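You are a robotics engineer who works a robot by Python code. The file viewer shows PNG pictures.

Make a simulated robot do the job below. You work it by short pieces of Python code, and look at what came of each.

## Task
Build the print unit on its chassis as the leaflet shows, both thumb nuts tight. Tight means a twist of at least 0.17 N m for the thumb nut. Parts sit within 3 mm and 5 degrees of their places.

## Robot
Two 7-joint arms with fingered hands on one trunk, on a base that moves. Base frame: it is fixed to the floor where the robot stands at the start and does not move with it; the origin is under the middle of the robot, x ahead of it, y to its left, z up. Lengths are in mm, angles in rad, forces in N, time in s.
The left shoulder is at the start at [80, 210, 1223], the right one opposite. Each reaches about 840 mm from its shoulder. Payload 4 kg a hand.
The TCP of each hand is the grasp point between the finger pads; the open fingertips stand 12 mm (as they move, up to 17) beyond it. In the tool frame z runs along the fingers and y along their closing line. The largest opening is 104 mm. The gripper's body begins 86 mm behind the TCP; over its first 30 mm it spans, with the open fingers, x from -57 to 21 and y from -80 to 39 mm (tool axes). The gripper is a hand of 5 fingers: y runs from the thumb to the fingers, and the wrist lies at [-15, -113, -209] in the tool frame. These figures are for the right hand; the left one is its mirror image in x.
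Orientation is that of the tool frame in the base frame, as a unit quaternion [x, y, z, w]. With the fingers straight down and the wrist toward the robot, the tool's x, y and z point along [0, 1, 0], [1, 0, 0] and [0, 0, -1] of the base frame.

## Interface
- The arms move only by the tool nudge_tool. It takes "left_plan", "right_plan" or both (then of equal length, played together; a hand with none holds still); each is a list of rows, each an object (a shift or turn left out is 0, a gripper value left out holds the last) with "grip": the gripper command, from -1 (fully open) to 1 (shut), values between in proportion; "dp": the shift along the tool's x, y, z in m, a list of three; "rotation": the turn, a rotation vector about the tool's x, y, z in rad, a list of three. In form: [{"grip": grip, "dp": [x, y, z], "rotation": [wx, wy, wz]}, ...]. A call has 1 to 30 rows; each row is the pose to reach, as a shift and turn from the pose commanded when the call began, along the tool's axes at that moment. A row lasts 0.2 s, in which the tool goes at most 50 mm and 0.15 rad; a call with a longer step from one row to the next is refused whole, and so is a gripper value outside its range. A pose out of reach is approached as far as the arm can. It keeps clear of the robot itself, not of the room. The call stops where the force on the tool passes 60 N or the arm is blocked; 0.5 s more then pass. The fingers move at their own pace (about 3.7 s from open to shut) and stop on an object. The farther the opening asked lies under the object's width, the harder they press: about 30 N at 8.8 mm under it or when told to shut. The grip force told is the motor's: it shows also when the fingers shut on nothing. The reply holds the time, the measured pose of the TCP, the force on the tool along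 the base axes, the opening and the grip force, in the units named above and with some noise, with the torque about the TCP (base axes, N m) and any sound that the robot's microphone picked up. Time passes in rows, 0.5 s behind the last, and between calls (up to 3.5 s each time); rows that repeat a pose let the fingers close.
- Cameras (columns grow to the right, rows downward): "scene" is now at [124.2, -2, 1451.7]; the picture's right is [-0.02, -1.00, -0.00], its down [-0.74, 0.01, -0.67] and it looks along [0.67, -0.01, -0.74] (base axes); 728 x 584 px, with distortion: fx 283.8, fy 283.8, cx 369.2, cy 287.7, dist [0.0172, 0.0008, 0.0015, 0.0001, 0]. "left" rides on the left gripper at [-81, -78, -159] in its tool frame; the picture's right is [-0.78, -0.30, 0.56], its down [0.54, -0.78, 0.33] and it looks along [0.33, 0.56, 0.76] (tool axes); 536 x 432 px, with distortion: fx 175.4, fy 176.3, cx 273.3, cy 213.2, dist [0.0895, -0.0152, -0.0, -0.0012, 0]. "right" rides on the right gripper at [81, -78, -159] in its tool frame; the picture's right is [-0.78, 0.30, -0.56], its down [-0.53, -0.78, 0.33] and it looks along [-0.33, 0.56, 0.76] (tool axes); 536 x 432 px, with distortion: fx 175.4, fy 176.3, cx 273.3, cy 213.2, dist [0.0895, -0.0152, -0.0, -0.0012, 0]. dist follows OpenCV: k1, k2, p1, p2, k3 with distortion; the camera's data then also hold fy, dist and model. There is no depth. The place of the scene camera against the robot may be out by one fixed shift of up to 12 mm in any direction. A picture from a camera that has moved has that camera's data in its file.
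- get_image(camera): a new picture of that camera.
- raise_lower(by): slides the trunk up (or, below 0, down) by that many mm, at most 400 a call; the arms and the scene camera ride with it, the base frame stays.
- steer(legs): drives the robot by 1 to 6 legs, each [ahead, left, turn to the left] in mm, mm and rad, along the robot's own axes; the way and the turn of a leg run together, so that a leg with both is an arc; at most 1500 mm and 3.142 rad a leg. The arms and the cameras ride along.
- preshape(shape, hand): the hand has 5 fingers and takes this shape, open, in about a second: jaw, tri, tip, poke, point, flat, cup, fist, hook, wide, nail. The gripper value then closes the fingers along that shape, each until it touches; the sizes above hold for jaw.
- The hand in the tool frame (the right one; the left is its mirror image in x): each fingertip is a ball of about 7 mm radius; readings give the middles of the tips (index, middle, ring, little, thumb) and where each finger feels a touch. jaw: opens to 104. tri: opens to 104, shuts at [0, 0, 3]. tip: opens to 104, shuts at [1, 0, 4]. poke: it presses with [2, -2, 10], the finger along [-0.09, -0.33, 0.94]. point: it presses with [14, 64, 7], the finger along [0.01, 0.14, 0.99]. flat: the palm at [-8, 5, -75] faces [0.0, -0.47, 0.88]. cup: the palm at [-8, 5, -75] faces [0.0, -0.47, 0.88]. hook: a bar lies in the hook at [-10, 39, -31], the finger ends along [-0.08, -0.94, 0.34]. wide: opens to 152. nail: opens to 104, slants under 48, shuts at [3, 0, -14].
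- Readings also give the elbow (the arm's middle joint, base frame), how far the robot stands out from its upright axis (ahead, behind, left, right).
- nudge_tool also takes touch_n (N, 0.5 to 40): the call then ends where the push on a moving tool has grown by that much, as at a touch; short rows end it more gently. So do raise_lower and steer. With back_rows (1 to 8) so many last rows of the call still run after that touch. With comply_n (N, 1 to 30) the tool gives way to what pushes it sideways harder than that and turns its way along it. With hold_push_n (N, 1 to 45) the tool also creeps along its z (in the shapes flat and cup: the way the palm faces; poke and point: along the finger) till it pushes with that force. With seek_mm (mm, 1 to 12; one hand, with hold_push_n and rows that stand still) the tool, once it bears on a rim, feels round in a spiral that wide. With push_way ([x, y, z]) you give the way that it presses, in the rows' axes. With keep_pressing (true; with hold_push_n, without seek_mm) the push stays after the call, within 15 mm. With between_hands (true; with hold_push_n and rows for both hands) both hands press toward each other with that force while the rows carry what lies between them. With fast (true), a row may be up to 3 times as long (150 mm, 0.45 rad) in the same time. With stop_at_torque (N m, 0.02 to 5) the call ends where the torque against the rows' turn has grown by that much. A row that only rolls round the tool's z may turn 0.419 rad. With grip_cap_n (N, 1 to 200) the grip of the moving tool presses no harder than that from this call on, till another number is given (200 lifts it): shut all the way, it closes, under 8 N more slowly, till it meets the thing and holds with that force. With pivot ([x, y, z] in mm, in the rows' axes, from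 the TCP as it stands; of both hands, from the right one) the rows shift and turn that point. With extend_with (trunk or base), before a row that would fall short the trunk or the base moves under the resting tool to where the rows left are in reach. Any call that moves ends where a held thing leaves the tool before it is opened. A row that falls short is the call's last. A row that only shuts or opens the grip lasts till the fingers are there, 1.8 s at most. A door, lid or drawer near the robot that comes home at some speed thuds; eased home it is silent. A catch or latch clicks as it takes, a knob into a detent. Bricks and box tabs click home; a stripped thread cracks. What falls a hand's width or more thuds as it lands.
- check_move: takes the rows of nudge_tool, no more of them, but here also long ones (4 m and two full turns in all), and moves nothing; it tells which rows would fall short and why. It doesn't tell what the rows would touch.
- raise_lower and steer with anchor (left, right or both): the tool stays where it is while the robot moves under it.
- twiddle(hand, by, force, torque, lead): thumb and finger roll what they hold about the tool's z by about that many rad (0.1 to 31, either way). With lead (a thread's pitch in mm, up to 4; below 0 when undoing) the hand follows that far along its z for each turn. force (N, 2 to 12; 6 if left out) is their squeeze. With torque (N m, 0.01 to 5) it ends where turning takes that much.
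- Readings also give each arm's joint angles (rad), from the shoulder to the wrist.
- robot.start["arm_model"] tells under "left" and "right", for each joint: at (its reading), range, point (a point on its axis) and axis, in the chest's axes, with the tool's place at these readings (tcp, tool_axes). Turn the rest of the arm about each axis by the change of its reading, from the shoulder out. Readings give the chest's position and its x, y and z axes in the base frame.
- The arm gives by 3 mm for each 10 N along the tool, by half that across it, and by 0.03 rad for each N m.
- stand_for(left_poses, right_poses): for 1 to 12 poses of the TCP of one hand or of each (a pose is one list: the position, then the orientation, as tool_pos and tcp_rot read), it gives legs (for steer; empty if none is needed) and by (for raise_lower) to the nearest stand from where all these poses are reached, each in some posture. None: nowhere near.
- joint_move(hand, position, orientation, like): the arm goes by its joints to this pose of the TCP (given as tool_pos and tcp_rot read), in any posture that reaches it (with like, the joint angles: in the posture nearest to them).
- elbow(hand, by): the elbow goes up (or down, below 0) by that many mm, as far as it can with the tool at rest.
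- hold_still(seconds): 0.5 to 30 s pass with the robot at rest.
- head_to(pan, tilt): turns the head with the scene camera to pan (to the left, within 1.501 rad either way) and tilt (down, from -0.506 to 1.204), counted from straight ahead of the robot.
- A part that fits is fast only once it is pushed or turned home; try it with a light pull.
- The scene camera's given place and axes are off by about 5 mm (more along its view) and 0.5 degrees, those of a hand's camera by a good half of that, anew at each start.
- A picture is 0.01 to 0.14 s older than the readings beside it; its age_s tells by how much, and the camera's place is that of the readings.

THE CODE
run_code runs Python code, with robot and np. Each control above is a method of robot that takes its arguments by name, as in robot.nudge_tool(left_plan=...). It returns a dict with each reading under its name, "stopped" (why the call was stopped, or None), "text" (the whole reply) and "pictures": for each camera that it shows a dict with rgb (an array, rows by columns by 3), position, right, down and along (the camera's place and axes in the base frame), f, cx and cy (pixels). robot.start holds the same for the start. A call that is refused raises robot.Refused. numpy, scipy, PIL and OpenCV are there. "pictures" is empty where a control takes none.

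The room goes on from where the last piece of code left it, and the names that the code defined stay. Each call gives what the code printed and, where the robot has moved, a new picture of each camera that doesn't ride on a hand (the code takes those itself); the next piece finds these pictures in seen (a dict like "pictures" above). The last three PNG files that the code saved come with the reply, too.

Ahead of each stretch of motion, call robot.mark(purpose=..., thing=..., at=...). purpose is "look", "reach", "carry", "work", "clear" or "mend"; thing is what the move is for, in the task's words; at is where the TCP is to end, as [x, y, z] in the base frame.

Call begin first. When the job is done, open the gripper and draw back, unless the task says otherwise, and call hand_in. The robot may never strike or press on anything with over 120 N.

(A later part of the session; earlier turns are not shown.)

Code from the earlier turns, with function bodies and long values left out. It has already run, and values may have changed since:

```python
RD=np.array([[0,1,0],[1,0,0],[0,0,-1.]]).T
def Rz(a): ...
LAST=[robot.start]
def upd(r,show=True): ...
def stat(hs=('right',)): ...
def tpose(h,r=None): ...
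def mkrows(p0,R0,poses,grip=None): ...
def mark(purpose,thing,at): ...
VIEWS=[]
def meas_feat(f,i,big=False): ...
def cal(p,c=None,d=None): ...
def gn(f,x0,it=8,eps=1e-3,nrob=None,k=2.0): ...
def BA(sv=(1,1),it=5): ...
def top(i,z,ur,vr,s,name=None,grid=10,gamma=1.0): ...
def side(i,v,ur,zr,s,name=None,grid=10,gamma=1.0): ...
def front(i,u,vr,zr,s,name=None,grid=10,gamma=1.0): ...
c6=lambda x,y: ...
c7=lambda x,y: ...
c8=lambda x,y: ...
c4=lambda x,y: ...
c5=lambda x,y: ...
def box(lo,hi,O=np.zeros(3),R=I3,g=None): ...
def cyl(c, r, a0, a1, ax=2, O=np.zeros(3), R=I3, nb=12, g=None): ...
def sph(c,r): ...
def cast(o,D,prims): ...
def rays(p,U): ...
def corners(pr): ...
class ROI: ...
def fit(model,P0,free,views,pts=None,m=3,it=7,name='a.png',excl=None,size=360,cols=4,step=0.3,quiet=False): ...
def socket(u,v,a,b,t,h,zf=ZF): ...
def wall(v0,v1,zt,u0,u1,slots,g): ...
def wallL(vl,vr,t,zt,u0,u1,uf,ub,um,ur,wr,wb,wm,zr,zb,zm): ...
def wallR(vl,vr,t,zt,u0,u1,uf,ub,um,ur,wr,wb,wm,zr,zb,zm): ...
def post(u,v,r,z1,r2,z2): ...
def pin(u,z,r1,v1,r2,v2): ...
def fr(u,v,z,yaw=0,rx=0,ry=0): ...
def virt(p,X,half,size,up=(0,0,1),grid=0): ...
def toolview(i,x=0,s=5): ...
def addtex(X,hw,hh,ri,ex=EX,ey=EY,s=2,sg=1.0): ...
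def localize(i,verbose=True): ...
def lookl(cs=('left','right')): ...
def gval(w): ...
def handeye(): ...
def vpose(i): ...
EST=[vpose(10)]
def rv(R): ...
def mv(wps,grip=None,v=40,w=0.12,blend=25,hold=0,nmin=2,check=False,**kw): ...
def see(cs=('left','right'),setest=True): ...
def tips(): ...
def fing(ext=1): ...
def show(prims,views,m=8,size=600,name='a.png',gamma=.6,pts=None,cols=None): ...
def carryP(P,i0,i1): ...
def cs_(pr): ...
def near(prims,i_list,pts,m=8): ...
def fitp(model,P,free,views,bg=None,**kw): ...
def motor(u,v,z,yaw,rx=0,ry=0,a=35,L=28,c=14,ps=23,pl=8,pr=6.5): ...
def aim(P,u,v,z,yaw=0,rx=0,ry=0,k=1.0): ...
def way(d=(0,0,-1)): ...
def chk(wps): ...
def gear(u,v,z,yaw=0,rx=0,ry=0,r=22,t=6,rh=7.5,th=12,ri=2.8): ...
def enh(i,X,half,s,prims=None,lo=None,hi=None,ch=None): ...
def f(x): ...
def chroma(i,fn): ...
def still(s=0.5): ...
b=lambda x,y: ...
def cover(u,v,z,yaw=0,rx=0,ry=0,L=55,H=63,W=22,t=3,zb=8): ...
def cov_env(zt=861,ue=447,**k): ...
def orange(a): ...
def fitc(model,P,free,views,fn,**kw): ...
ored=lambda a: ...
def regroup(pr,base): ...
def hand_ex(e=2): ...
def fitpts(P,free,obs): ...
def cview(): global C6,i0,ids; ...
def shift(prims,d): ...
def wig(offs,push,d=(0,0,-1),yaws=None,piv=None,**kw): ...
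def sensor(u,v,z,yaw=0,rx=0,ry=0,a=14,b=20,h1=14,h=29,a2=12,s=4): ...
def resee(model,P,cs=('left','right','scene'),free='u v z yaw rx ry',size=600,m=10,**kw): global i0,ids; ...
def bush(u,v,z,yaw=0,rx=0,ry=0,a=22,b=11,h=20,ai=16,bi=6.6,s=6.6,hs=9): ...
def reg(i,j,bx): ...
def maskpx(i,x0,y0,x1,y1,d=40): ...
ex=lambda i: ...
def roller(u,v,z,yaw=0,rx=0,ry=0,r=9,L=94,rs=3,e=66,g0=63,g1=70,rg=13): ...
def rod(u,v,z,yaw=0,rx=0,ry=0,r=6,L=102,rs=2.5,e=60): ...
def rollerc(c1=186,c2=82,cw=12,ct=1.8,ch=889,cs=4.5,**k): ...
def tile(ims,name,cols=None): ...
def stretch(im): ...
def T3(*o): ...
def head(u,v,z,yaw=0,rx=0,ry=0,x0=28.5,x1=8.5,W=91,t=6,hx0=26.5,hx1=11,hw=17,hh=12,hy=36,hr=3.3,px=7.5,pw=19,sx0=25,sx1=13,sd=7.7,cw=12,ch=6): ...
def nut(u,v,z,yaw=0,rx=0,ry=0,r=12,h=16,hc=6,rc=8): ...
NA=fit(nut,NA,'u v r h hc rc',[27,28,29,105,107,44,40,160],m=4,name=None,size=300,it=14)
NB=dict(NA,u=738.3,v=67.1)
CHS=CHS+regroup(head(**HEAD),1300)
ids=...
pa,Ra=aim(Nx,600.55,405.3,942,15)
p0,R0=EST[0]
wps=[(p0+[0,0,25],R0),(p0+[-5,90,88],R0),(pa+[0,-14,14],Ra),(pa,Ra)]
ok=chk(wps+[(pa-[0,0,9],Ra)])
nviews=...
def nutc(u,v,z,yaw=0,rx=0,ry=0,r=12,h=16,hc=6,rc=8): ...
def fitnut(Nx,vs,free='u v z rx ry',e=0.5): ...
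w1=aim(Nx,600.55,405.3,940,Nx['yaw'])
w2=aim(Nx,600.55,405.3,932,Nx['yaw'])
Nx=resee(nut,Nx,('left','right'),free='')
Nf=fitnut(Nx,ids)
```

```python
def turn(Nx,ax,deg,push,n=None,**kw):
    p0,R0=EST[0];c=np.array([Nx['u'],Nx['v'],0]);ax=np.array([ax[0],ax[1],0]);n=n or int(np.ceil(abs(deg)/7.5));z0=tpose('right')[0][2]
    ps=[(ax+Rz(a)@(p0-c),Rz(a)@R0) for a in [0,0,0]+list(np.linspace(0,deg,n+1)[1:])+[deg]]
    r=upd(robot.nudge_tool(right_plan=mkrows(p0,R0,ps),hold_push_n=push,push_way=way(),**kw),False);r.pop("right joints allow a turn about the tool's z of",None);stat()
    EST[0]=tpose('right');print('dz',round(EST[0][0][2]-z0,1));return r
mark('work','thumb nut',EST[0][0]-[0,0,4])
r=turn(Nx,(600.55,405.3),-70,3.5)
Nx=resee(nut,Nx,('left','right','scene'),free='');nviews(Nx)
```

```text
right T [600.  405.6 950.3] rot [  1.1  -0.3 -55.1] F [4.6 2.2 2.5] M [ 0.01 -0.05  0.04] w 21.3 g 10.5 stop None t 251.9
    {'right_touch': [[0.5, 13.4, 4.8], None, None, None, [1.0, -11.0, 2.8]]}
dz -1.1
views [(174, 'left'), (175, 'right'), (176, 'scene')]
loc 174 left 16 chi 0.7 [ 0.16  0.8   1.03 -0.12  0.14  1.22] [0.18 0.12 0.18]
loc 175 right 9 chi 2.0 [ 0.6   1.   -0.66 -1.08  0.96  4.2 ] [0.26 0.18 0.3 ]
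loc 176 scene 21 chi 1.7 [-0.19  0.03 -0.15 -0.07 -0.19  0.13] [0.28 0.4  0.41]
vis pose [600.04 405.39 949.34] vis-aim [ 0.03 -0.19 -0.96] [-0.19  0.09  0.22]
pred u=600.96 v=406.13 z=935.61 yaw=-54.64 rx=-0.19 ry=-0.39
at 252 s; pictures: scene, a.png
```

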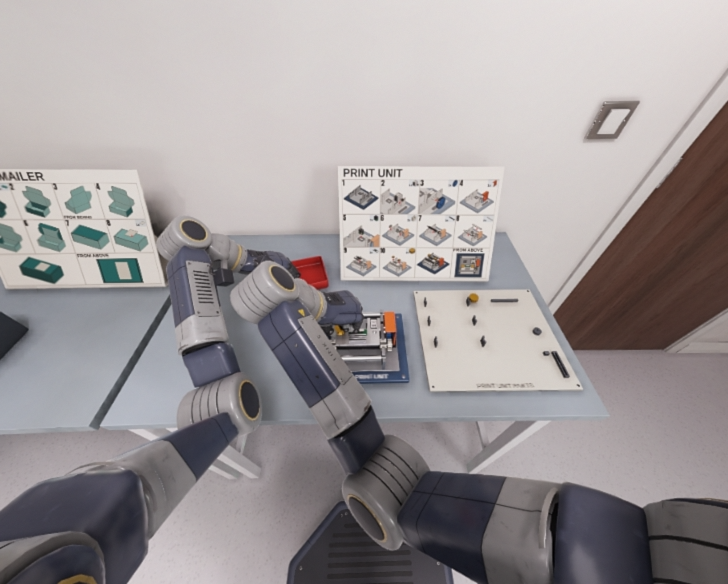

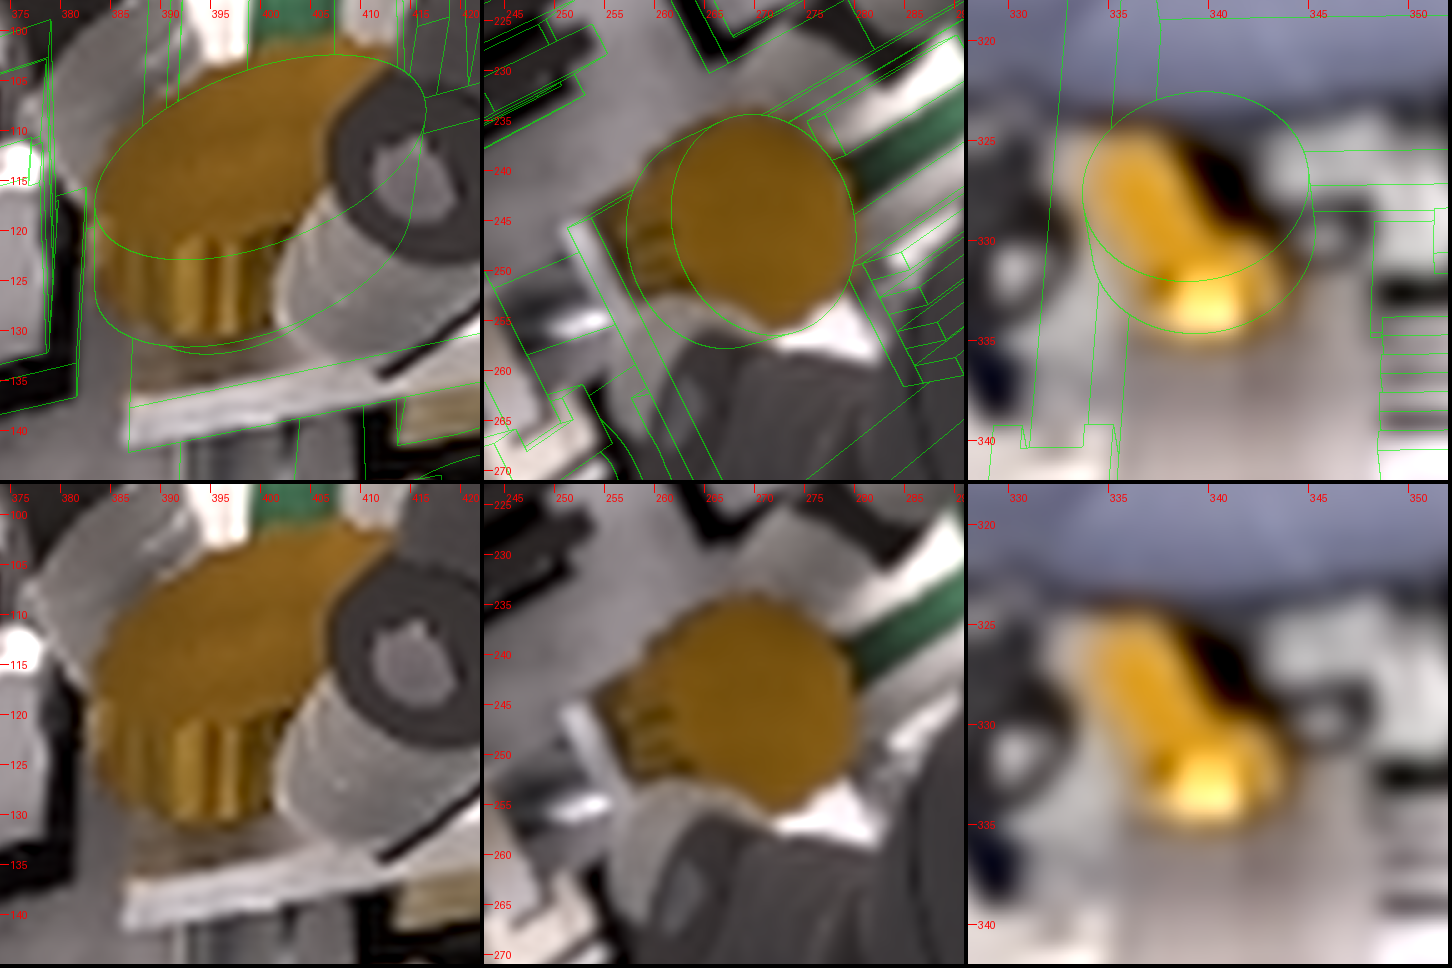

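```python
print(LAST[0]['left_wrist_force'])
p0,R0=EST[0]
r=mv([(p0+[.9,.45,2.2],R0)],v=1,hold=3)
Nx=resee(nut,Nx,('left','right','scene'),free='');nviews(Nx)
print(reg(174,ids[0],(383,104,400,133)),reg(174,ids[0],(384,134,400,144)),reg(172,ids[0],(384,134,400,144)))
```

```text
[0.4, -0.3, 0.0]
right T [600.3 405.9 950.8] rot [  0.9  -0.3 -55.2] F [ 4.8  1.4 -0.5] M [-0.01  0.01  0.  ] w 20.9 g 10.4 stop None t 253.4
    {'left_mean force': [-0.08, 0.36, 0.03], 'right_mean force': [4.14, 0.75, -0.26], 'right_touch': [[-0.2, 13.2, 4.1], None, None, None, [0.4, -10.3, 3.6]]}
    read-aim [-0.7  0.1 -0.7] [ 0.    0.08 -0.33]
views [(177, 'left'), (178, 'right'), (179, 'scene')]
loc 177 left 17 chi 1.0 [-0.05  0.7   1.19 -0.01  0.35  1.48] [0.16 0.12 0.15]
loc 178 right 11 chi 1.2 [-0.41 -0.35 -0.37  0.06 -0.09 -0.9 ] [0.25 0.16 0.23]
loc 179 scene 21 chi 1.6 [-0.02 -0.01 -0.14 -0.09 -0.1   0.28] [0.29 0.38 0.4 ]
vis pose [599.41 404.83 950.48] vis-aim [-1.53 -1.01 -1.05] [ 0.16  0.19 -0.41]
pred u=600.29 v=405.60 z=936.75 yaw=-55.05 rx=-0.03 ry=-0.20
[ 0.13 -0.05  1.  ] [0.12 0.08 1.01] [ 0.56 -0.32  1.06]
at 253 s; pictures: scene, a.png
```

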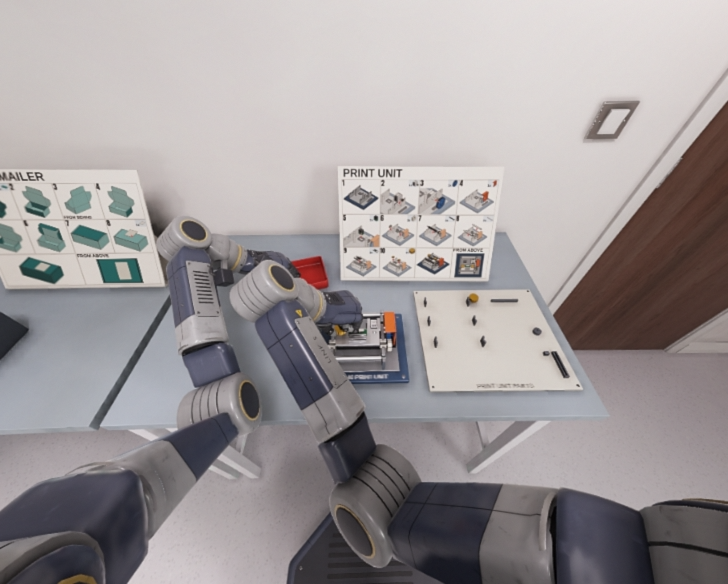

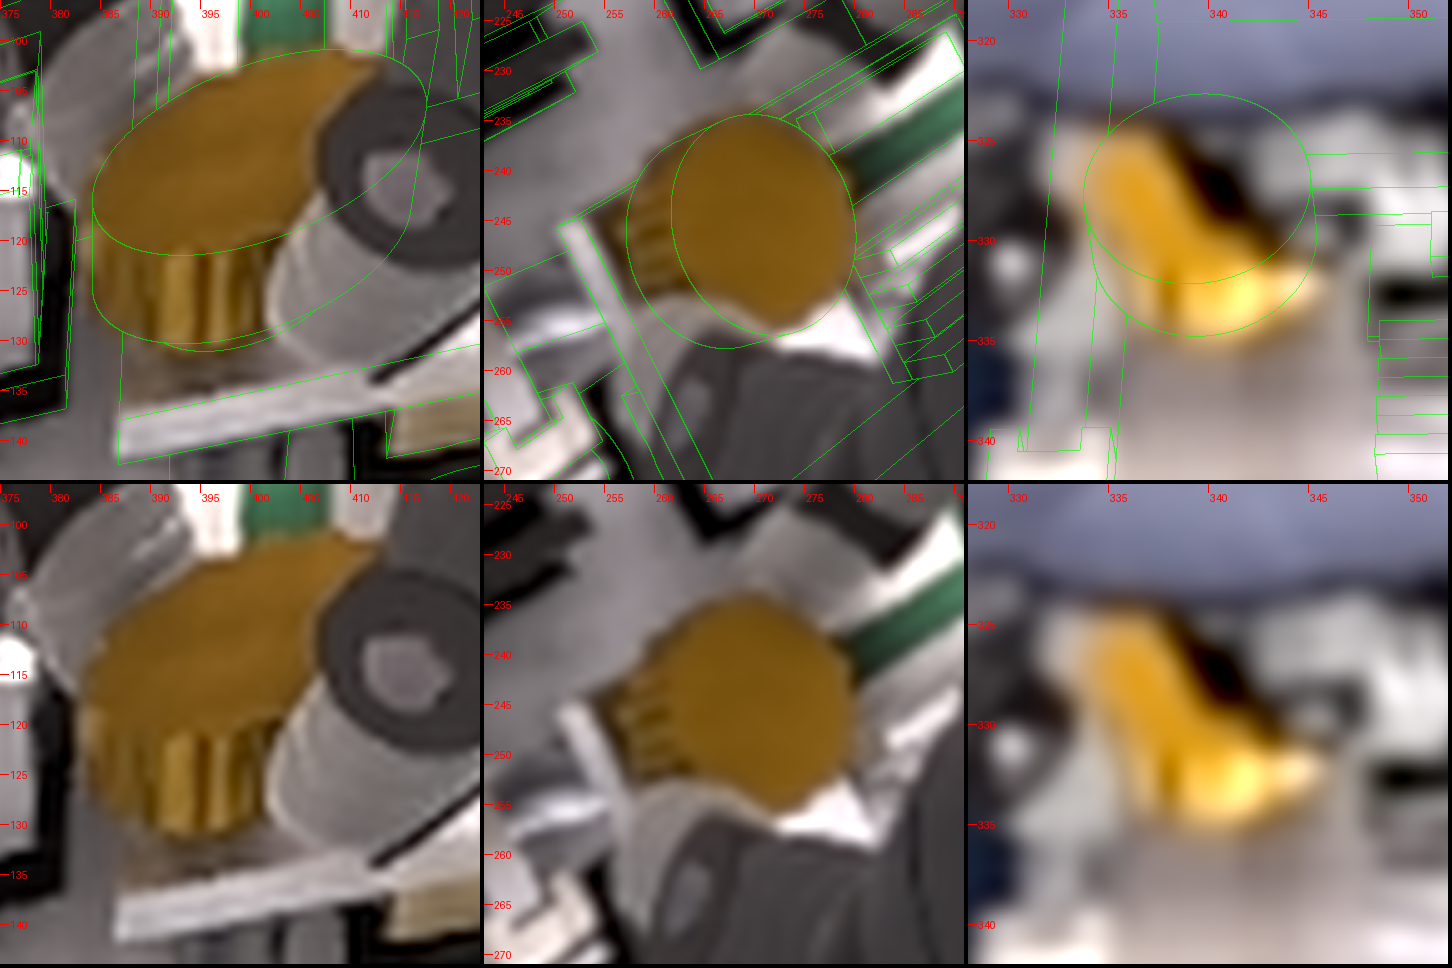

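```python
def tw(**k):
    r=upd(robot.twiddle(hand='right',**k),False);r.pop("right joints allow a turn about the tool's z of",None);stat();print(r['right_fingertips']);EST[0]=tpose('right');return r
r=tw(by=12.5,force=6,torque=0.1,lead=1.25)
print(r['text'].split('head pan')[1])
ids=see(('left','right','scene'));i0=ids[1]
Nf=fitnut(dict(Nx,u=600.55,v=405.3,z=934.5,rx=0,ry=0),ids[:2],'z',e=2);nviews(Nf)
```

```text
right T [599.6 404.7 948. ] rot [  0.8  -0.2 -55.1] F [-0.8  0.2  0.2] M [ 0.02  0.01 -0.01] w 25.8 g 0.0 stop None t 287.5
    {'fingers rolled': 12.549, 'strokes': 17}
[[6.1, 21.2, 4.0], [-8.8, -2.2, -51.0], [-25.8, -5.6, -59.9], [-36.6, -6.9, -64.9], [-5.5, -18.9, 3.4]]
, tilt: [-0.016, 0.831]
fingers rolled: 12.549
strokes: 17
views [(180, 'left'), (181, 'right'), (182, 'scene')]
loc 180 left 17 chi 1.0 [-0.12  0.63  1.33  0.15  0.65  1.8 ] [0.16 0.12 0.16]
loc 181 right 10 chi 1.4 [-0.2  -0.14  0.63  1.17 -0.4  -1.35] [0.26 0.18 0.24]
loc 182 scene 21 chi 1.2 [-0.27  0.04 -0.15 -0.16 -0.37  0.24] [0.27 0.38 0.4 ]
vis pose [598.54 404.37 947.9 ] vis-aim [-1.11 -0.34 -0.1 ] [ 0.15  0.06 -0.09]
rms 11.5 z=944.66(0.09)
nut [600.55 405.3  934.36   0.     0.  ]
at 287 s; pictures: scene, a.png
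```

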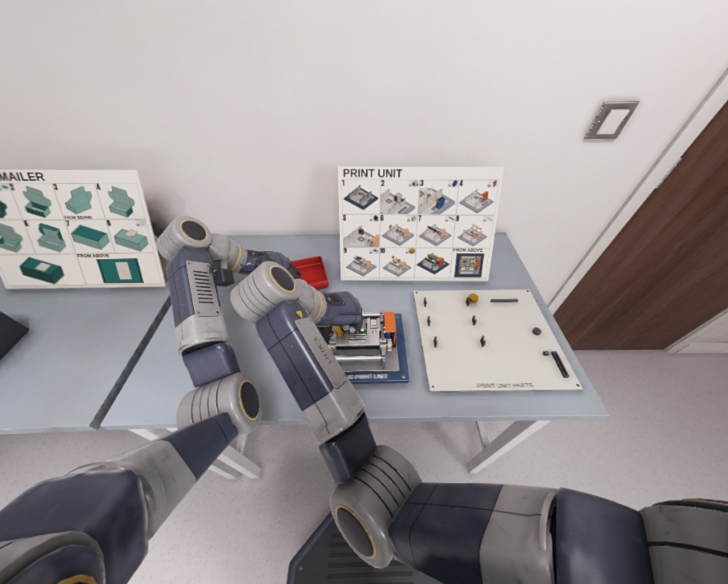

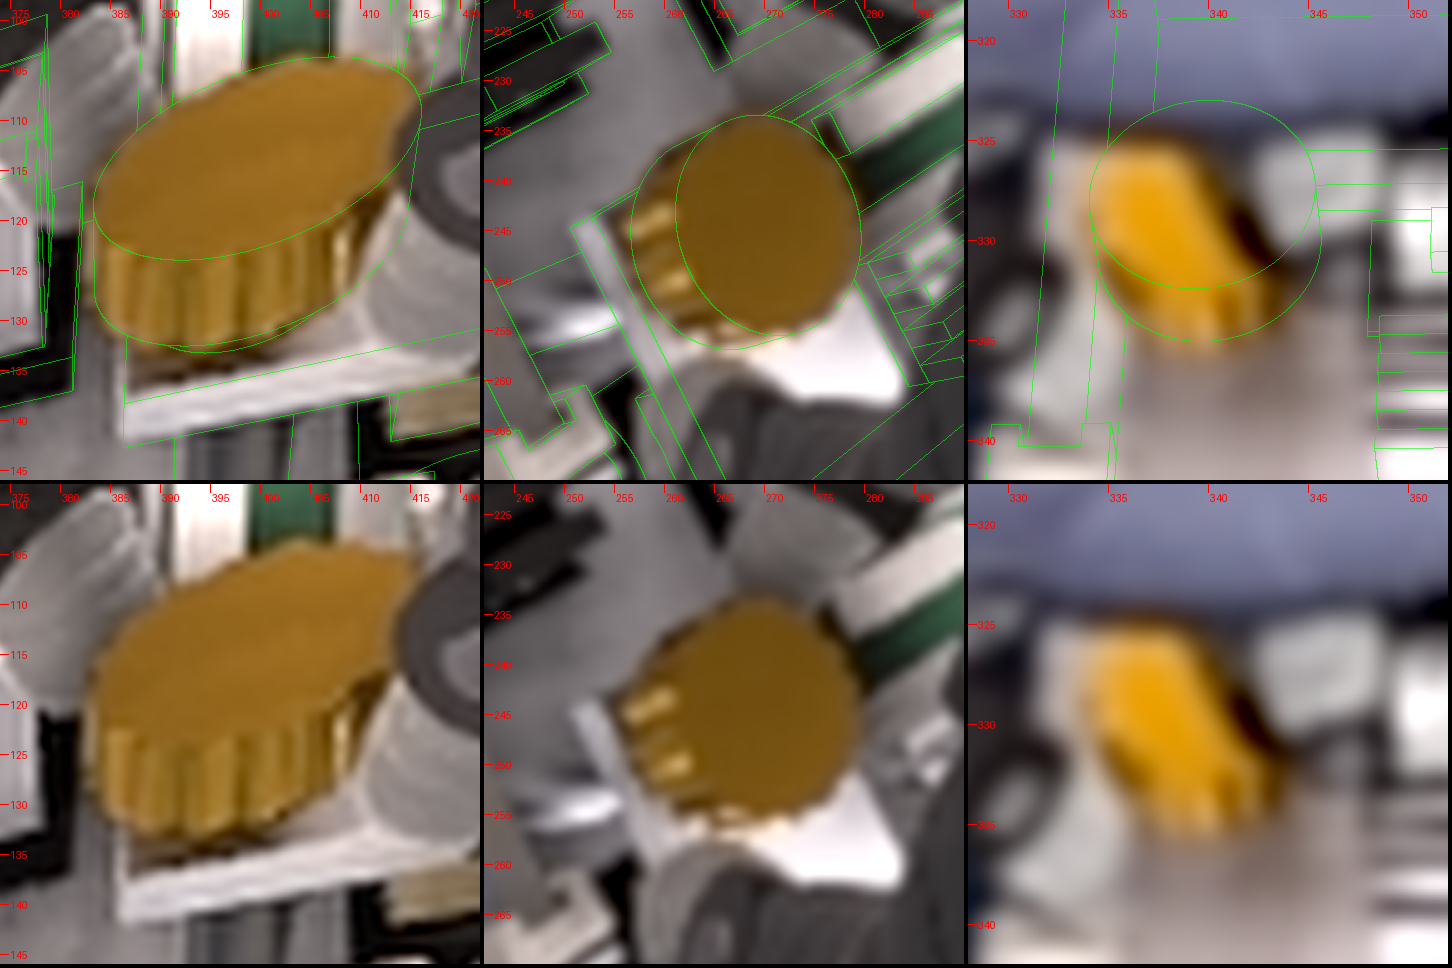

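```python
p0,R0=EST[0]
r=mv([(p0+[1.1,1.1,0],R0)],v=2)
r=tw(by=17,force=7,torque=0.1,lead=1.0)
print(r['text'].split('head pan')[1])
ids=see(('left','right','scene'));i0=ids[1]
Nf=fitnut(dict(Nx,u=600.55,v=405.3,z=932.8,rx=0,ry=0),ids[:2],'z',e=2);nviews(Nf)
```

```text
right T [601.1 406.8 948.9] rot [  0.9  -0.3 -55.1] F [-0.2  0.1  1.1] M [-0.   -0.03  0.02] w 26.9 g 0.1 stop None t 288.3
    read-aim [1.5 1.3 1. ] [-0.11 -0.16  0.09]
right T [602.3 406.7 946.8] rot [  0.9  -0.1 -84.8] F [1.3 3.9 1.9] M [-0.05 -0.05  0.  ] w 35.1 g 0.0 stop the twist at the wrist rose to the torque asked for t 324.5
    {'left_mean force': [0.03, 0.2, -0.23], 'right_mean force': [0.65, 1.08, 0.52], 'right_touch': [[3.0, 25.4, 10.0], None, None, None, None], 'fingers rolled': 7.348, 'strokes': 12}
[[0.7, 21.7, 2.3], [-8.1, -3.9, -47.6], [-25.6, -7.0, -55.2], [-35.8, -9.1, -62.2], [0.1, -25.3, 2.7]]
, tilt: [-0.016, 0.831]
fingers rolled: 7.348
strokes: 12
stopped: the twist at the wrist rose to the torque asked for
views [(183, 'left'), (184, 'right'), (185, 'scene')]
loc 183 left 17 chi 1.3 [0.03 0.73 1.23 0.05 0.52 1.47] [0.16 0.12 0.16]
loc 184 right 7 chi 0.6 [-0.89 -0.54 -0.65  0.63  0.2  -0.11] [0.3  0.26 0.34]
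loc 185 scene 21 chi 1.4 [-0.14 -0.2  -0.04  0.03 -0.14  0.43] [0.26 0.33 0.4 ]
vis pose [600.13 404.75 946.87] vis-aim [-2.13 -1.93  0.07] [ 0.04  0.11 -0.15]
rms 10.2 z=941.42(0.23)
nut [600.55 405.3  931.12   0.     0.  ]
at 325 s; pictures: scene, a.png
```

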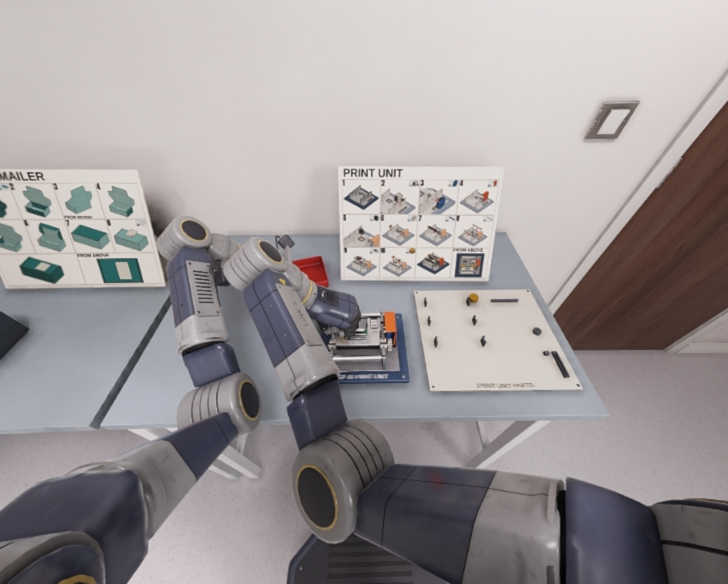

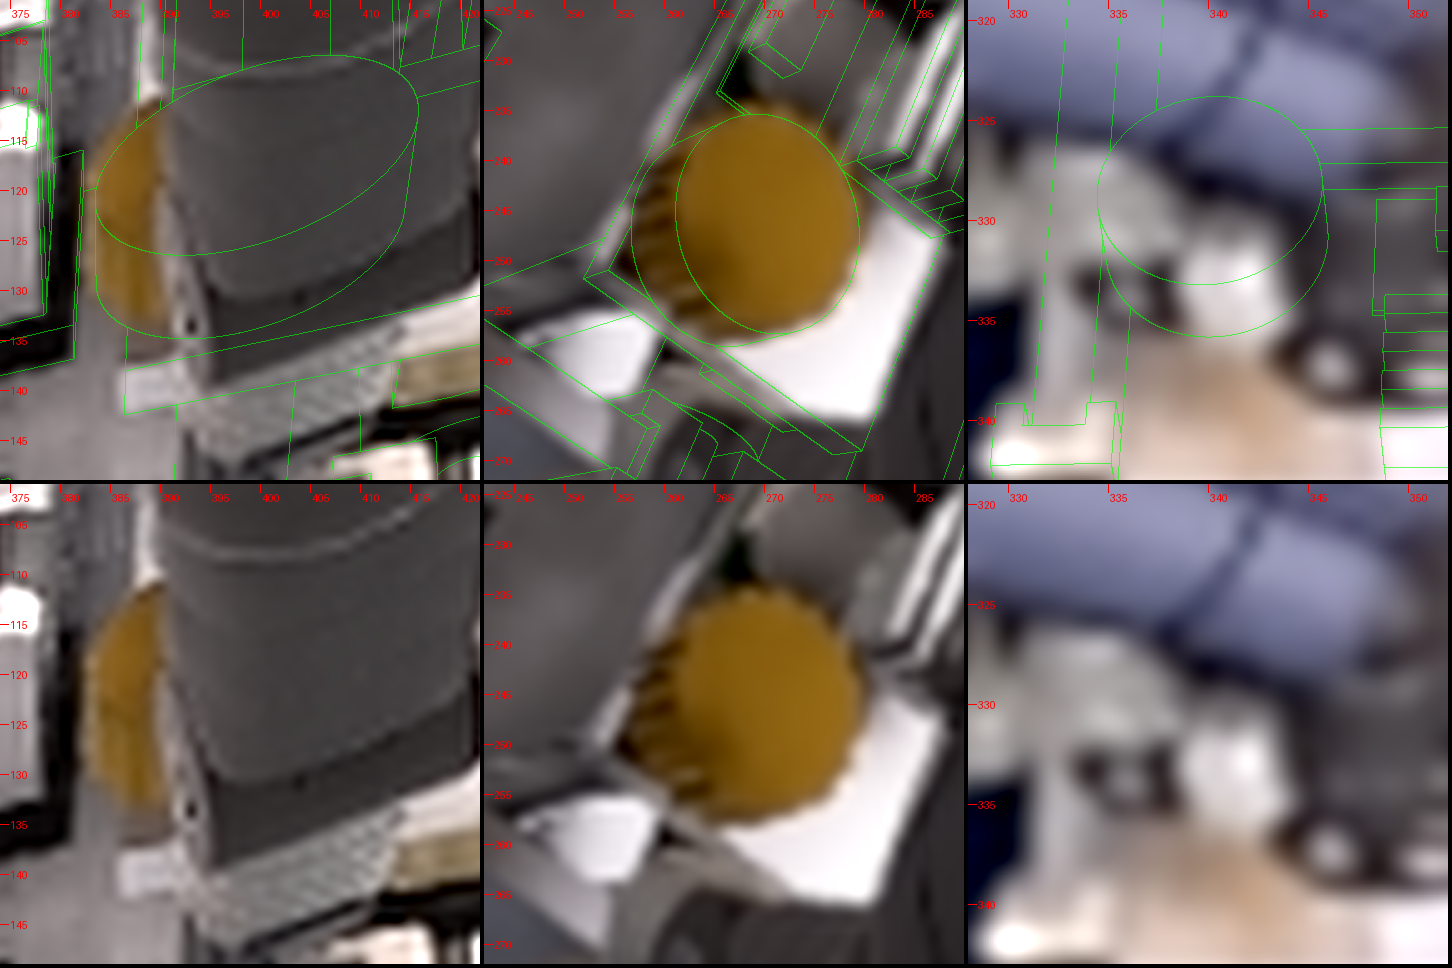

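```python
AX=np.array([600.55,405.3,0])
def at_ax(AX,yaw,z): R=Rz(yaw)@RD;return (AX+[0,0,z]-R@[0.4,0.5,0],R)
r=mv([at_ax(AX,-75,948.5),at_ax(AX,-40,948),at_ax(AX,0,947.3)],gval(33),w=.14)
ids=see(('left','right'));i0=ids[1]
Nf=fitnut(dict(Nx,u=600.55,v=405.3,z=932.8,rx=0,ry=0),ids[:2],'z',e=2)
Ng=fitnut(Nf,ids[:2],'u v z',e=2);nviews(Nf);print(tips()[[0,4]])
```

```text
right T [601.3 404.2 946.8] rot [ 0.2 -0.1 -0. ] F [ 0.8  0.  -0.7] M [ 0.01 -0.02  0.01] w 34.8 g 0.1 stop None t 327.3
    read-aim [ 1.2 -0.7 -0.5] [ 0.25 -0.06 -0.03]
views [(186, 'left'), (187, 'right')]
loc 186 left 16 chi 0.9 [-0.01  0.78  1.12 -0.12  0.34  1.36] [0.18 0.12 0.2 ]
loc 187 right 14 chi 1.3 [-0.15  1.04 -0.25  0.51 -0.17 -1.69] [0.15 0.14 0.18]
vis pose [601.24 404.16 946.36] vis-aim [ 1.19 -0.74 -0.94] [ 0.16 -0.08 -0.1 ]
rms 11.2 z=942.96(0.07)
nut [600.55 405.3  932.66   0.     0.  ]
rms 11.2 u=600.52(0.06) v=405.57(0.18) z=943.17(0.17)
nut [600.52 405.57 932.87   0.     0.  ]
[[625.245 404.726 942.798]
 [575.943 404.31  943.629]]
at 327 s; pictures: scene, a.png
```

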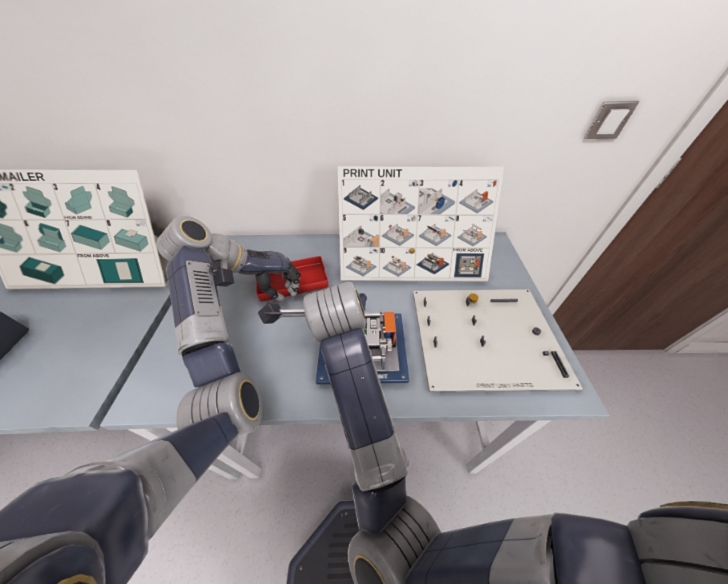

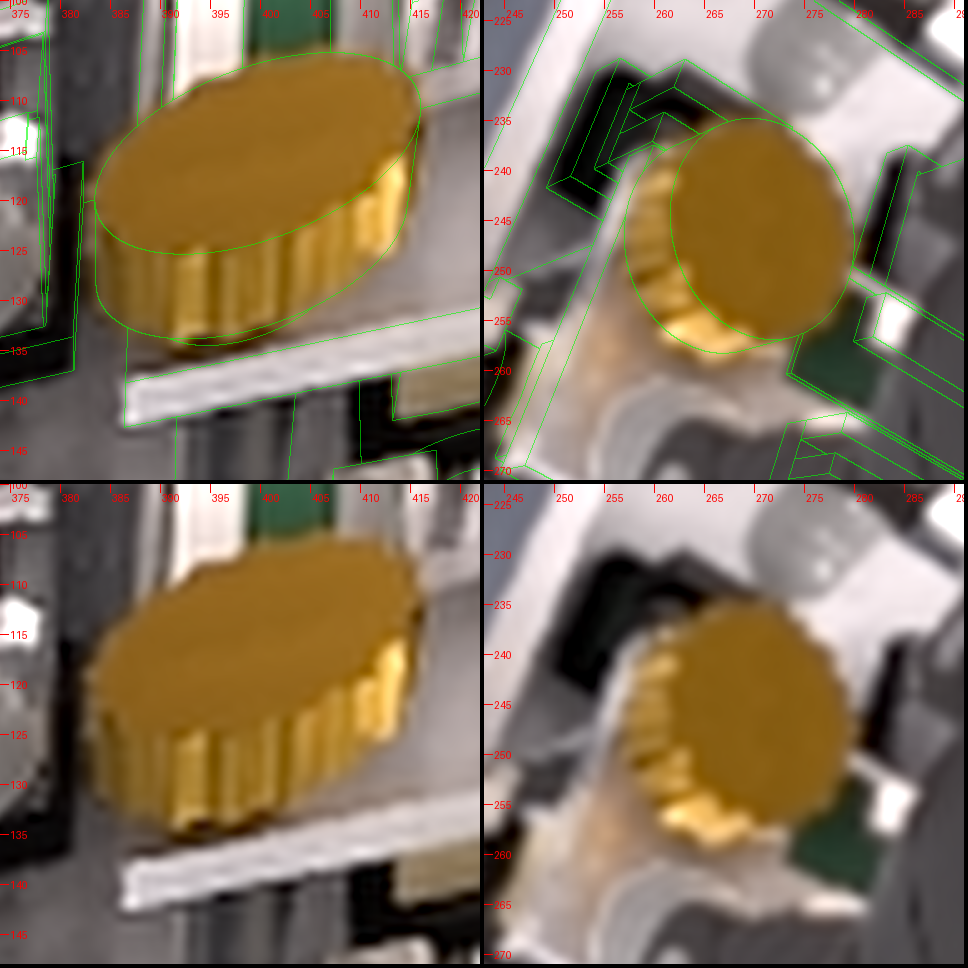

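```python
r=mv([at_ax(AX,0,946.6)],1,hold=7,grip_cap_n=28);print(r['right_fingertips'])
def tight(AX,deg,tq,step=2.0):
    p0,R0=EST[0];n=int(round(abs(deg)/step))
    ps=[(AX+Rz(a)@(p0-AX),Rz(a)@R0) for a in np.linspace(0,deg,n+1)[1:]]
    r=upd(robot.nudge_tool(right_plan=mkrows(p0,R0,ps),stop_at_torque=tq),False);r.pop("right joints allow a turn about the tool's z of",None);stat();print(r['right_fingertips'])
    EST[0]=tpose('right');return r
ja=see(('left',))[0]
r=tight(AX,-56,0.2)
ids=see(('left','right'));i0=ids[1]
tile([top(i,947.9,(583,618),(388,423),14,grid=0) for i in (186,ja,ids[0])],'a.png')
```

```text
right T [601.2 404.8 946.2] rot [ 0.2 -0.1  0.1] F [2.4 0.1 0. ] M [ 0.01 -0.02  0.07] w 17.3 g 27.8 stop None t 329.4
    {'left_mean force': [-0.32, -0.09, 0.08], 'right_mean force': [1.58, -0.33, 0.2], 'right_touch': [[0.4, 12.1, 3.4], None, None, None, [0.1, -11.7, 2.3]]}
    read-aim [ 1.1 -0.1 -0.4] [ 0.25 -0.06  0.06]
[[0.6, 16.7, 3.7], [-8.1, -3.7, -58.0], [-24.6, -6.7, -64.1], [-36.7, -6.3, -70.0], [-0.4, -14.9, 2.0]]
views [(188, 'left')]
loc 188 left 16 chi 0.8 [-0.1   0.7   1.32  0.06  0.55  1.7 ] [0.16 0.11 0.16]
right T [601.9 407.7 947.8] rot [  0.3  -0.2 -16.5] F [ 4.1  1.8 -0.2] M [ 0.04 -0.02  0.23] w 17.3 g 28.1 stop stopped in row 10 (right hand): the torque grew by the amount asked; the commanded pose is now the measured one t 333.0
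    {'right_touch': [[0.1, 13.0, 4.4], None, None, None, [-0.3, -9.2, 2.5]], 'stopped in row 10 (right hand)': 'the torque grew by the amount asked; the commanded pose is now the measured one'}
[[1.0, 16.4, 3.7], [-8.9, -2.1, -58.8], [-24.7, -4.8, -65.1], [-36.7, -5.6, -69.9], [0.8, -15.3, 2.3]]
views [(189, 'left'), (190, 'right')]
loc 189 left 17 chi 0.9 [-0.23  0.68  1.66  0.23  0.8   1.98] [0.16 0.11 0.16]
loc 190 right 12 chi 1.1 [ 0.2  -0.15 -0.14  1.13 -0.54 -2.37] [0.19 0.15 0.2 ]
vis pose [600.9  407.24 946.95] vis-aim [-0.97 -0.49 -0.85] [ 0.02  0.17 -0.14]
at 333 s; pictures: scene, a.png
```

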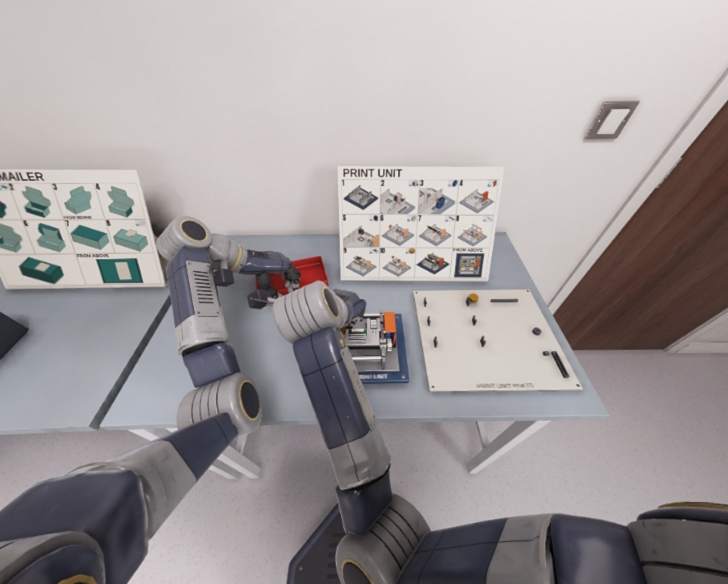

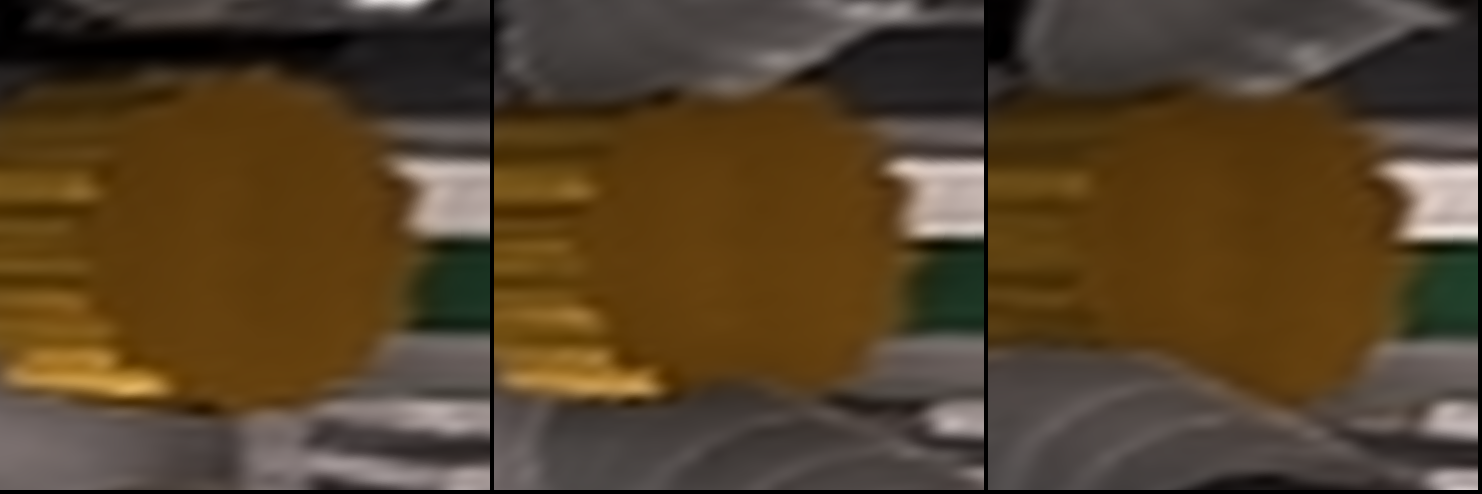

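```python
g=robot.get_image(camera='left');print([k for k in g.keys()])
def mom(n=8):
    a=[]
    for k in range(n):
        g=robot.get_image(camera='left')
        if 'right_moment' in g: a.append(g['right_moment'][2])
    return a
print(mom())
```

```text
['stopped', 'text', 'taken', 'pictures']
[]
at 333 s; pictures: none, as the robot has not moved
```

```python
p0,R0=EST[0]
NL=dict(NA,u=600.55,v=405.35,z=932.6)
mark('clear','thumb nut',p0+[0,0,30])
r=mv(None,gval(34),hold=0)
if LAST[0]['right_grip_force']<1:
    Rg=RD;pg=np.array([NB['u']-.5,NB['v']-.4,867.6+10.5+3.3]);pre=pg+[0,0,30]
    wps=[(p0+[0,0,32],R0),(np.array([685,205,972.]),Rg),(pre+[0,0,16],Rg),(pre,Rg)]
    if chk(wps+[(pg,Rg)]):
        mark('reach','thumb nut',pg)
        r=mv(wps,None,v=36)
        ids=see(('left','right','scene'))
        NL=fitp(nut,NL,'u v z',[ids[0],ids[2]],name=None,size=500);ims=fit.ims
        Nf=fit(nut,NB,'u v',[ids[1]],excl=hand_ex(2),m=2,name=None,size=400)
        tile(ims+fit.ims,'a.png')
```

```text
right T [602.2 408.1 948.2] rot [  0.1  -0.1 -16.2] F [0.1 0.1 0.9] M [-0.02  0.05 -0.01] w 34.8 g 0.0 stop None t 335.4
    {'left_mean force': [0.03, 0.21, 0.0], 'right_mean force': [0.13, 0.4, -0.58]}
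    read-aim [1.3 0.9 1.2] [-0.17 -0.    0.46]
every row is in reach
right T [735.1  65.7 912.6] rot [-0.1 -0.2 -0.6] F [ 0.8 -0.1 -0.1] M [ 0.03 -0.   -0.01] w 34.8 g 0.1 stop None t 339.1
    read-aim [-2.7 -1.   1.2] [-0.15 -0.18 -0.6 ]
views [(191, 'left'), (192, 'right'), (193, 'scene')]
loc 191 left 16 chi 0.9 [-1.52  1.21  0.61  0.77  2.   -0.64] [0.19 0.13 0.19]
loc 192 right 2 chi 0.6 [ 0.62  0.96  0.63  0.12 -0.24  0.25] [0.47 0.21 0.47]
loc 193 scene 21 chi 1.7 [ 0.08  0.08  0.05 -0.06  0.13  0.07] [0.27 0.34 0.41]
vis pose [735.49  65.41 912.2 ] vis-aim [-2.31 -1.29  0.8 ] [-0.13 -0.17 -0.51]
rms 17.9 u=601.03(0.07) v=405.64(0.18) z=932.78(0.16)
rms 13.2 u=736.84(0.21) v=67.67(0.19)
at 339 s; pictures: scene, a.png
```

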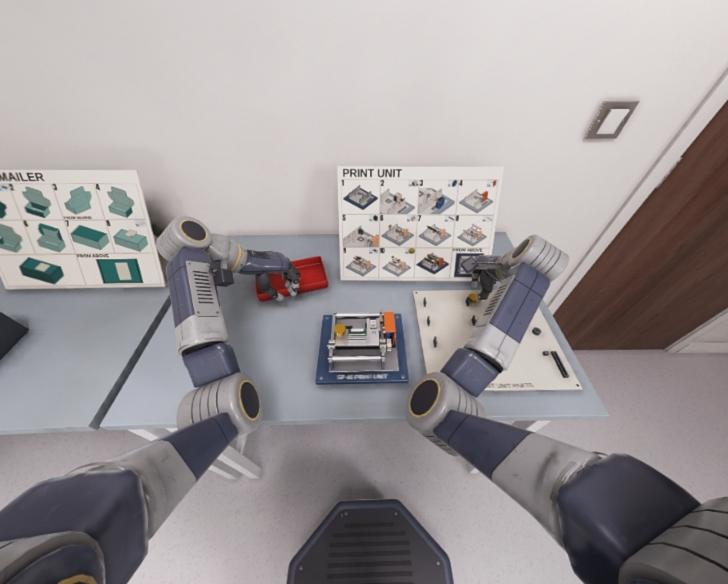

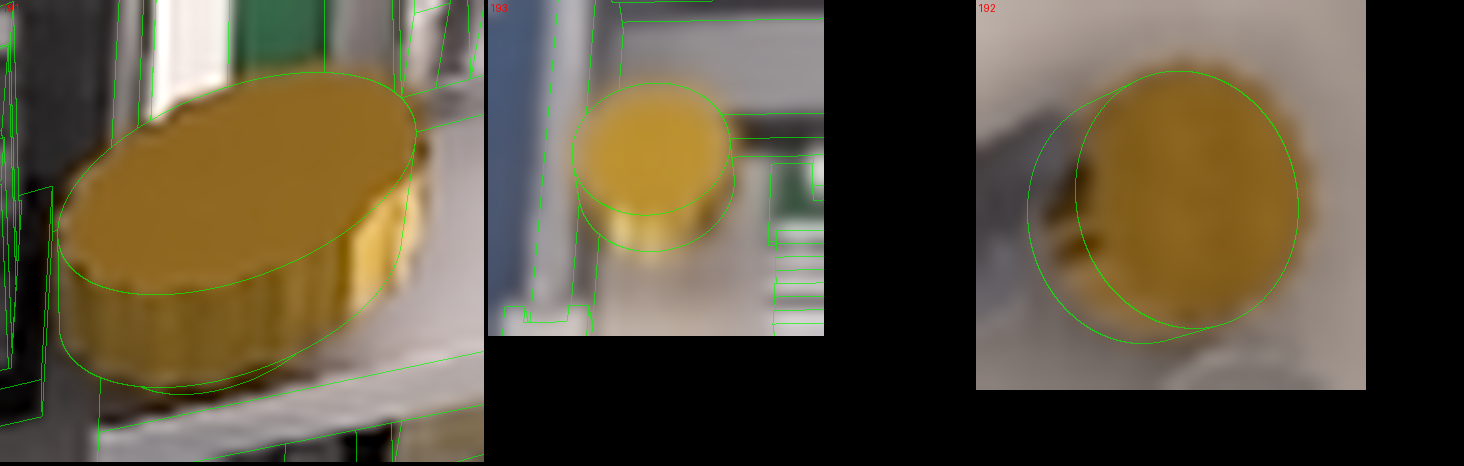

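```python
NL.update(u=600.6,v=405.4,z=932.6);CHS=CHS+regroup(nut(**NL),1400)
NB.update(u=737.6,v=67.1)
pg=np.array([NB['u']-.5,NB['v']-.4,867.6+10.5+3.4])
r=mv([(pg,Rg)],None,v=7,touch_n=3)
ids=see(('right',));print(tips()[[0,4]]);print(pg-EST[0][0])
tile([top(ids[0],882.9,(718,758),(47,87),12,grid=5),top(192,882.9,(718,758),(47,87),12,grid=5)],'a.png')
```

```text
right T [736.8  67.4 881.5] rot [-0.1 -0.2 -0. ] F [-0.1 -0.3  0.1] M [0.   0.03 0.  ] w 34.8 g 0.0 stop None t 341.0
    read-aim [-0.3  0.7  0. ] [-0.06 -0.25 -0.03]
views [(194, 'right')]
loc 194 right 3 chi 0.6 [ 0.69  0.03  1.52 -0.22 -0.36  0.16] [0.16 0.19 0.19]
vis pose [736.98  67.19 880.5 ] vis-aim [-0.12  0.49 -1.  ] [-0.13 -0.11 -0.07]
[[760.888  66.754 876.851]
 [711.886  68.121 878.452]]
[ 0.119 -0.493  0.997]
at 341 s; pictures: scene, a.png
```

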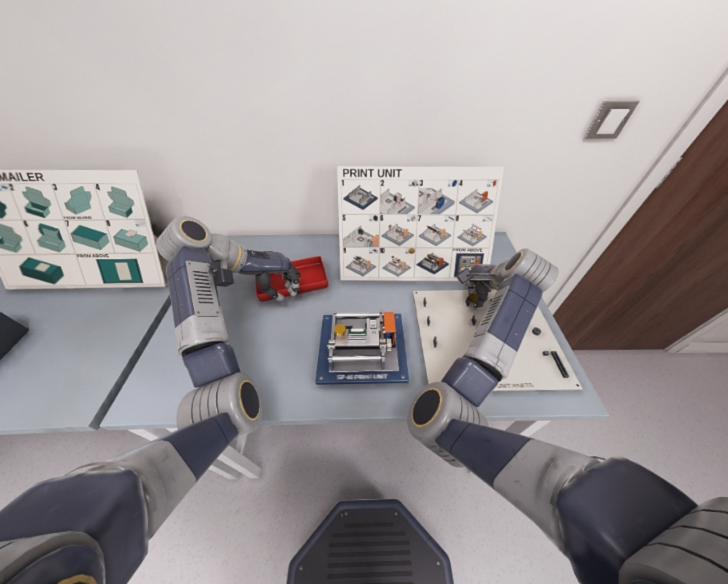

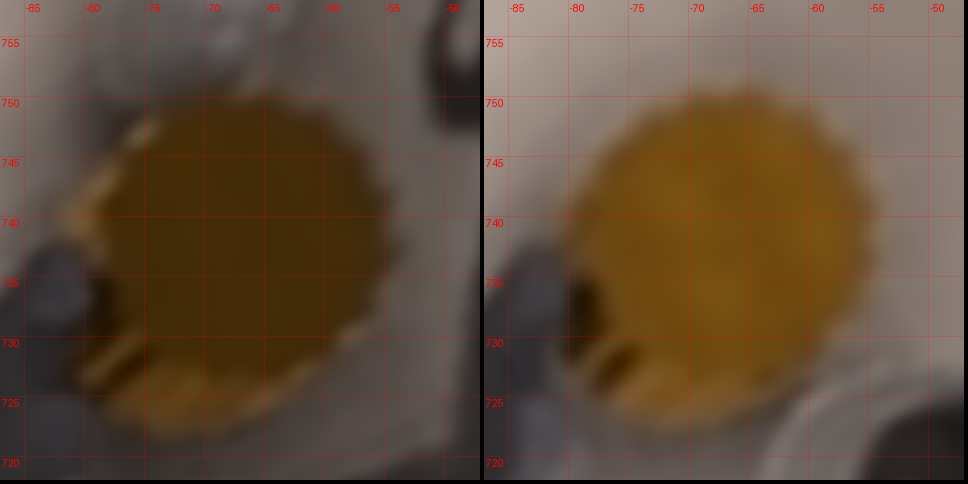

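```python
NB.update(u=738.2,v=66.6);pg=np.array([737.7,66.3,881.4])
r=mv([(pg,Rg)],1,hold=6,grip_cap_n=10);print(r['right_touch'],r['right_fingertips'])
ids=see(('right',));i0=ids[0]
Nx=dict(NB)
pa,Ra=aim(Nx,600.45,333.3,942,72)
p0,R0=EST[0]
wps=[(p0+[0,0,28],R0),(p0+[-30,60,88],Rz(22)@R0),(pa+[4,-12,14],Ra),(pa,Ra)]
if 16<r['right_width']<25 and chk(wps+[(pa-[0,0,9],Rz(-a)@Ra) for a in (0,20,40,60,80,100)]):
    mark('carry','thumb nut',pa-[0,0,6])
    r=mv(wps,v=28);print(r['right_fingertips'])
    Nx=resee(nut,Nx,('left','right','scene'),free='');nviews(Nx)
```

```text
right T [738.7  67.7 882.7] rot [ 0.4 -0.   0.5] F [0.4 0.5 1.3] M [-0.01 -0.    0.  ] w 18.0 g 9.9 stop None t 343.0
    {'left_mean force': [0.2, 0.06, -0.25], 'right_mean force': [-0.12, -0.12, -0.1], 'right_touch': [[0.1, 11.3, 3.6], None, None, None, [0.6, -13.8, 2.5]]}
    read-aim [1.  1.4 1.3] [ 0.41 -0.05  0.46]
[[0.1, 11.3, 3.6], None, None, None, [0.6, -13.8, 2.5]] [[-0.4, 15.7, 5.0], [-8.1, -3.1, -57.3], [-25.2, -6.0, -64.2], [-35.7, -7.0, -69.1], [0.3, -18.2, 3.3]]
views [(195, 'right')]
loc 195 right 3 chi 0.4 [-0.02  0.03 -0.71  0.45  0.05 -0.24] [0.16 0.19 0.18]
vis pose [738.    66.72 881.37] vis-aim [ 0.3   0.42 -0.03] [0.38 0.02 0.46]
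every row is in reach
right T [600.6 333.7 956.3] rot [ 0.   0.4 72.3] F [ 0.9  0.1 -0.9] M [-0.03 -0.01 -0.03] w 18.0 g 10.1 stop None t 346.2
    {'right_touch': [[-0.3, 11.0, 3.4], None, None, None, [-0.1, -13.2, 2.8]]}
    read-aim [0.4 0.5 0.5] [-0.3  -0.01 -0.12]
[[-0.4, 15.7, 5.0], [-9.4, -2.4, -58.9], [-25.7, -5.8, -65.5], [-37.1, -6.1, -71.3], [0.3, -18.2, 3.3]]
views [(196, 'left'), (197, 'right'), (198, 'scene')]
loc 196 left 18 chi 1.3 [-0.02 -0.09  0.85 -1.15 -0.41 -0.38] [0.16 0.12 0.16]
loc 197 right 7 chi 1.1 [ 0.99  0.98  0.06  0.2  -0.42  0.05] [0.19 0.2  0.26]
loc 198 scene 16 chi 0.8 [-0.17 -0.01  0.04 -0.13 -0.01  0.39] [0.27 0.35 0.42]
vis pose [600.83 335.93 955.74] vis-aim [ 0.56  2.78 -0.03] [-0.37 -0.01 -0.06]
pred u=601.01 v=335.99 z=941.97 yaw=71.94 rx=-0.37 ry=-0.01
at 346 s; pictures: scene, a.png
```

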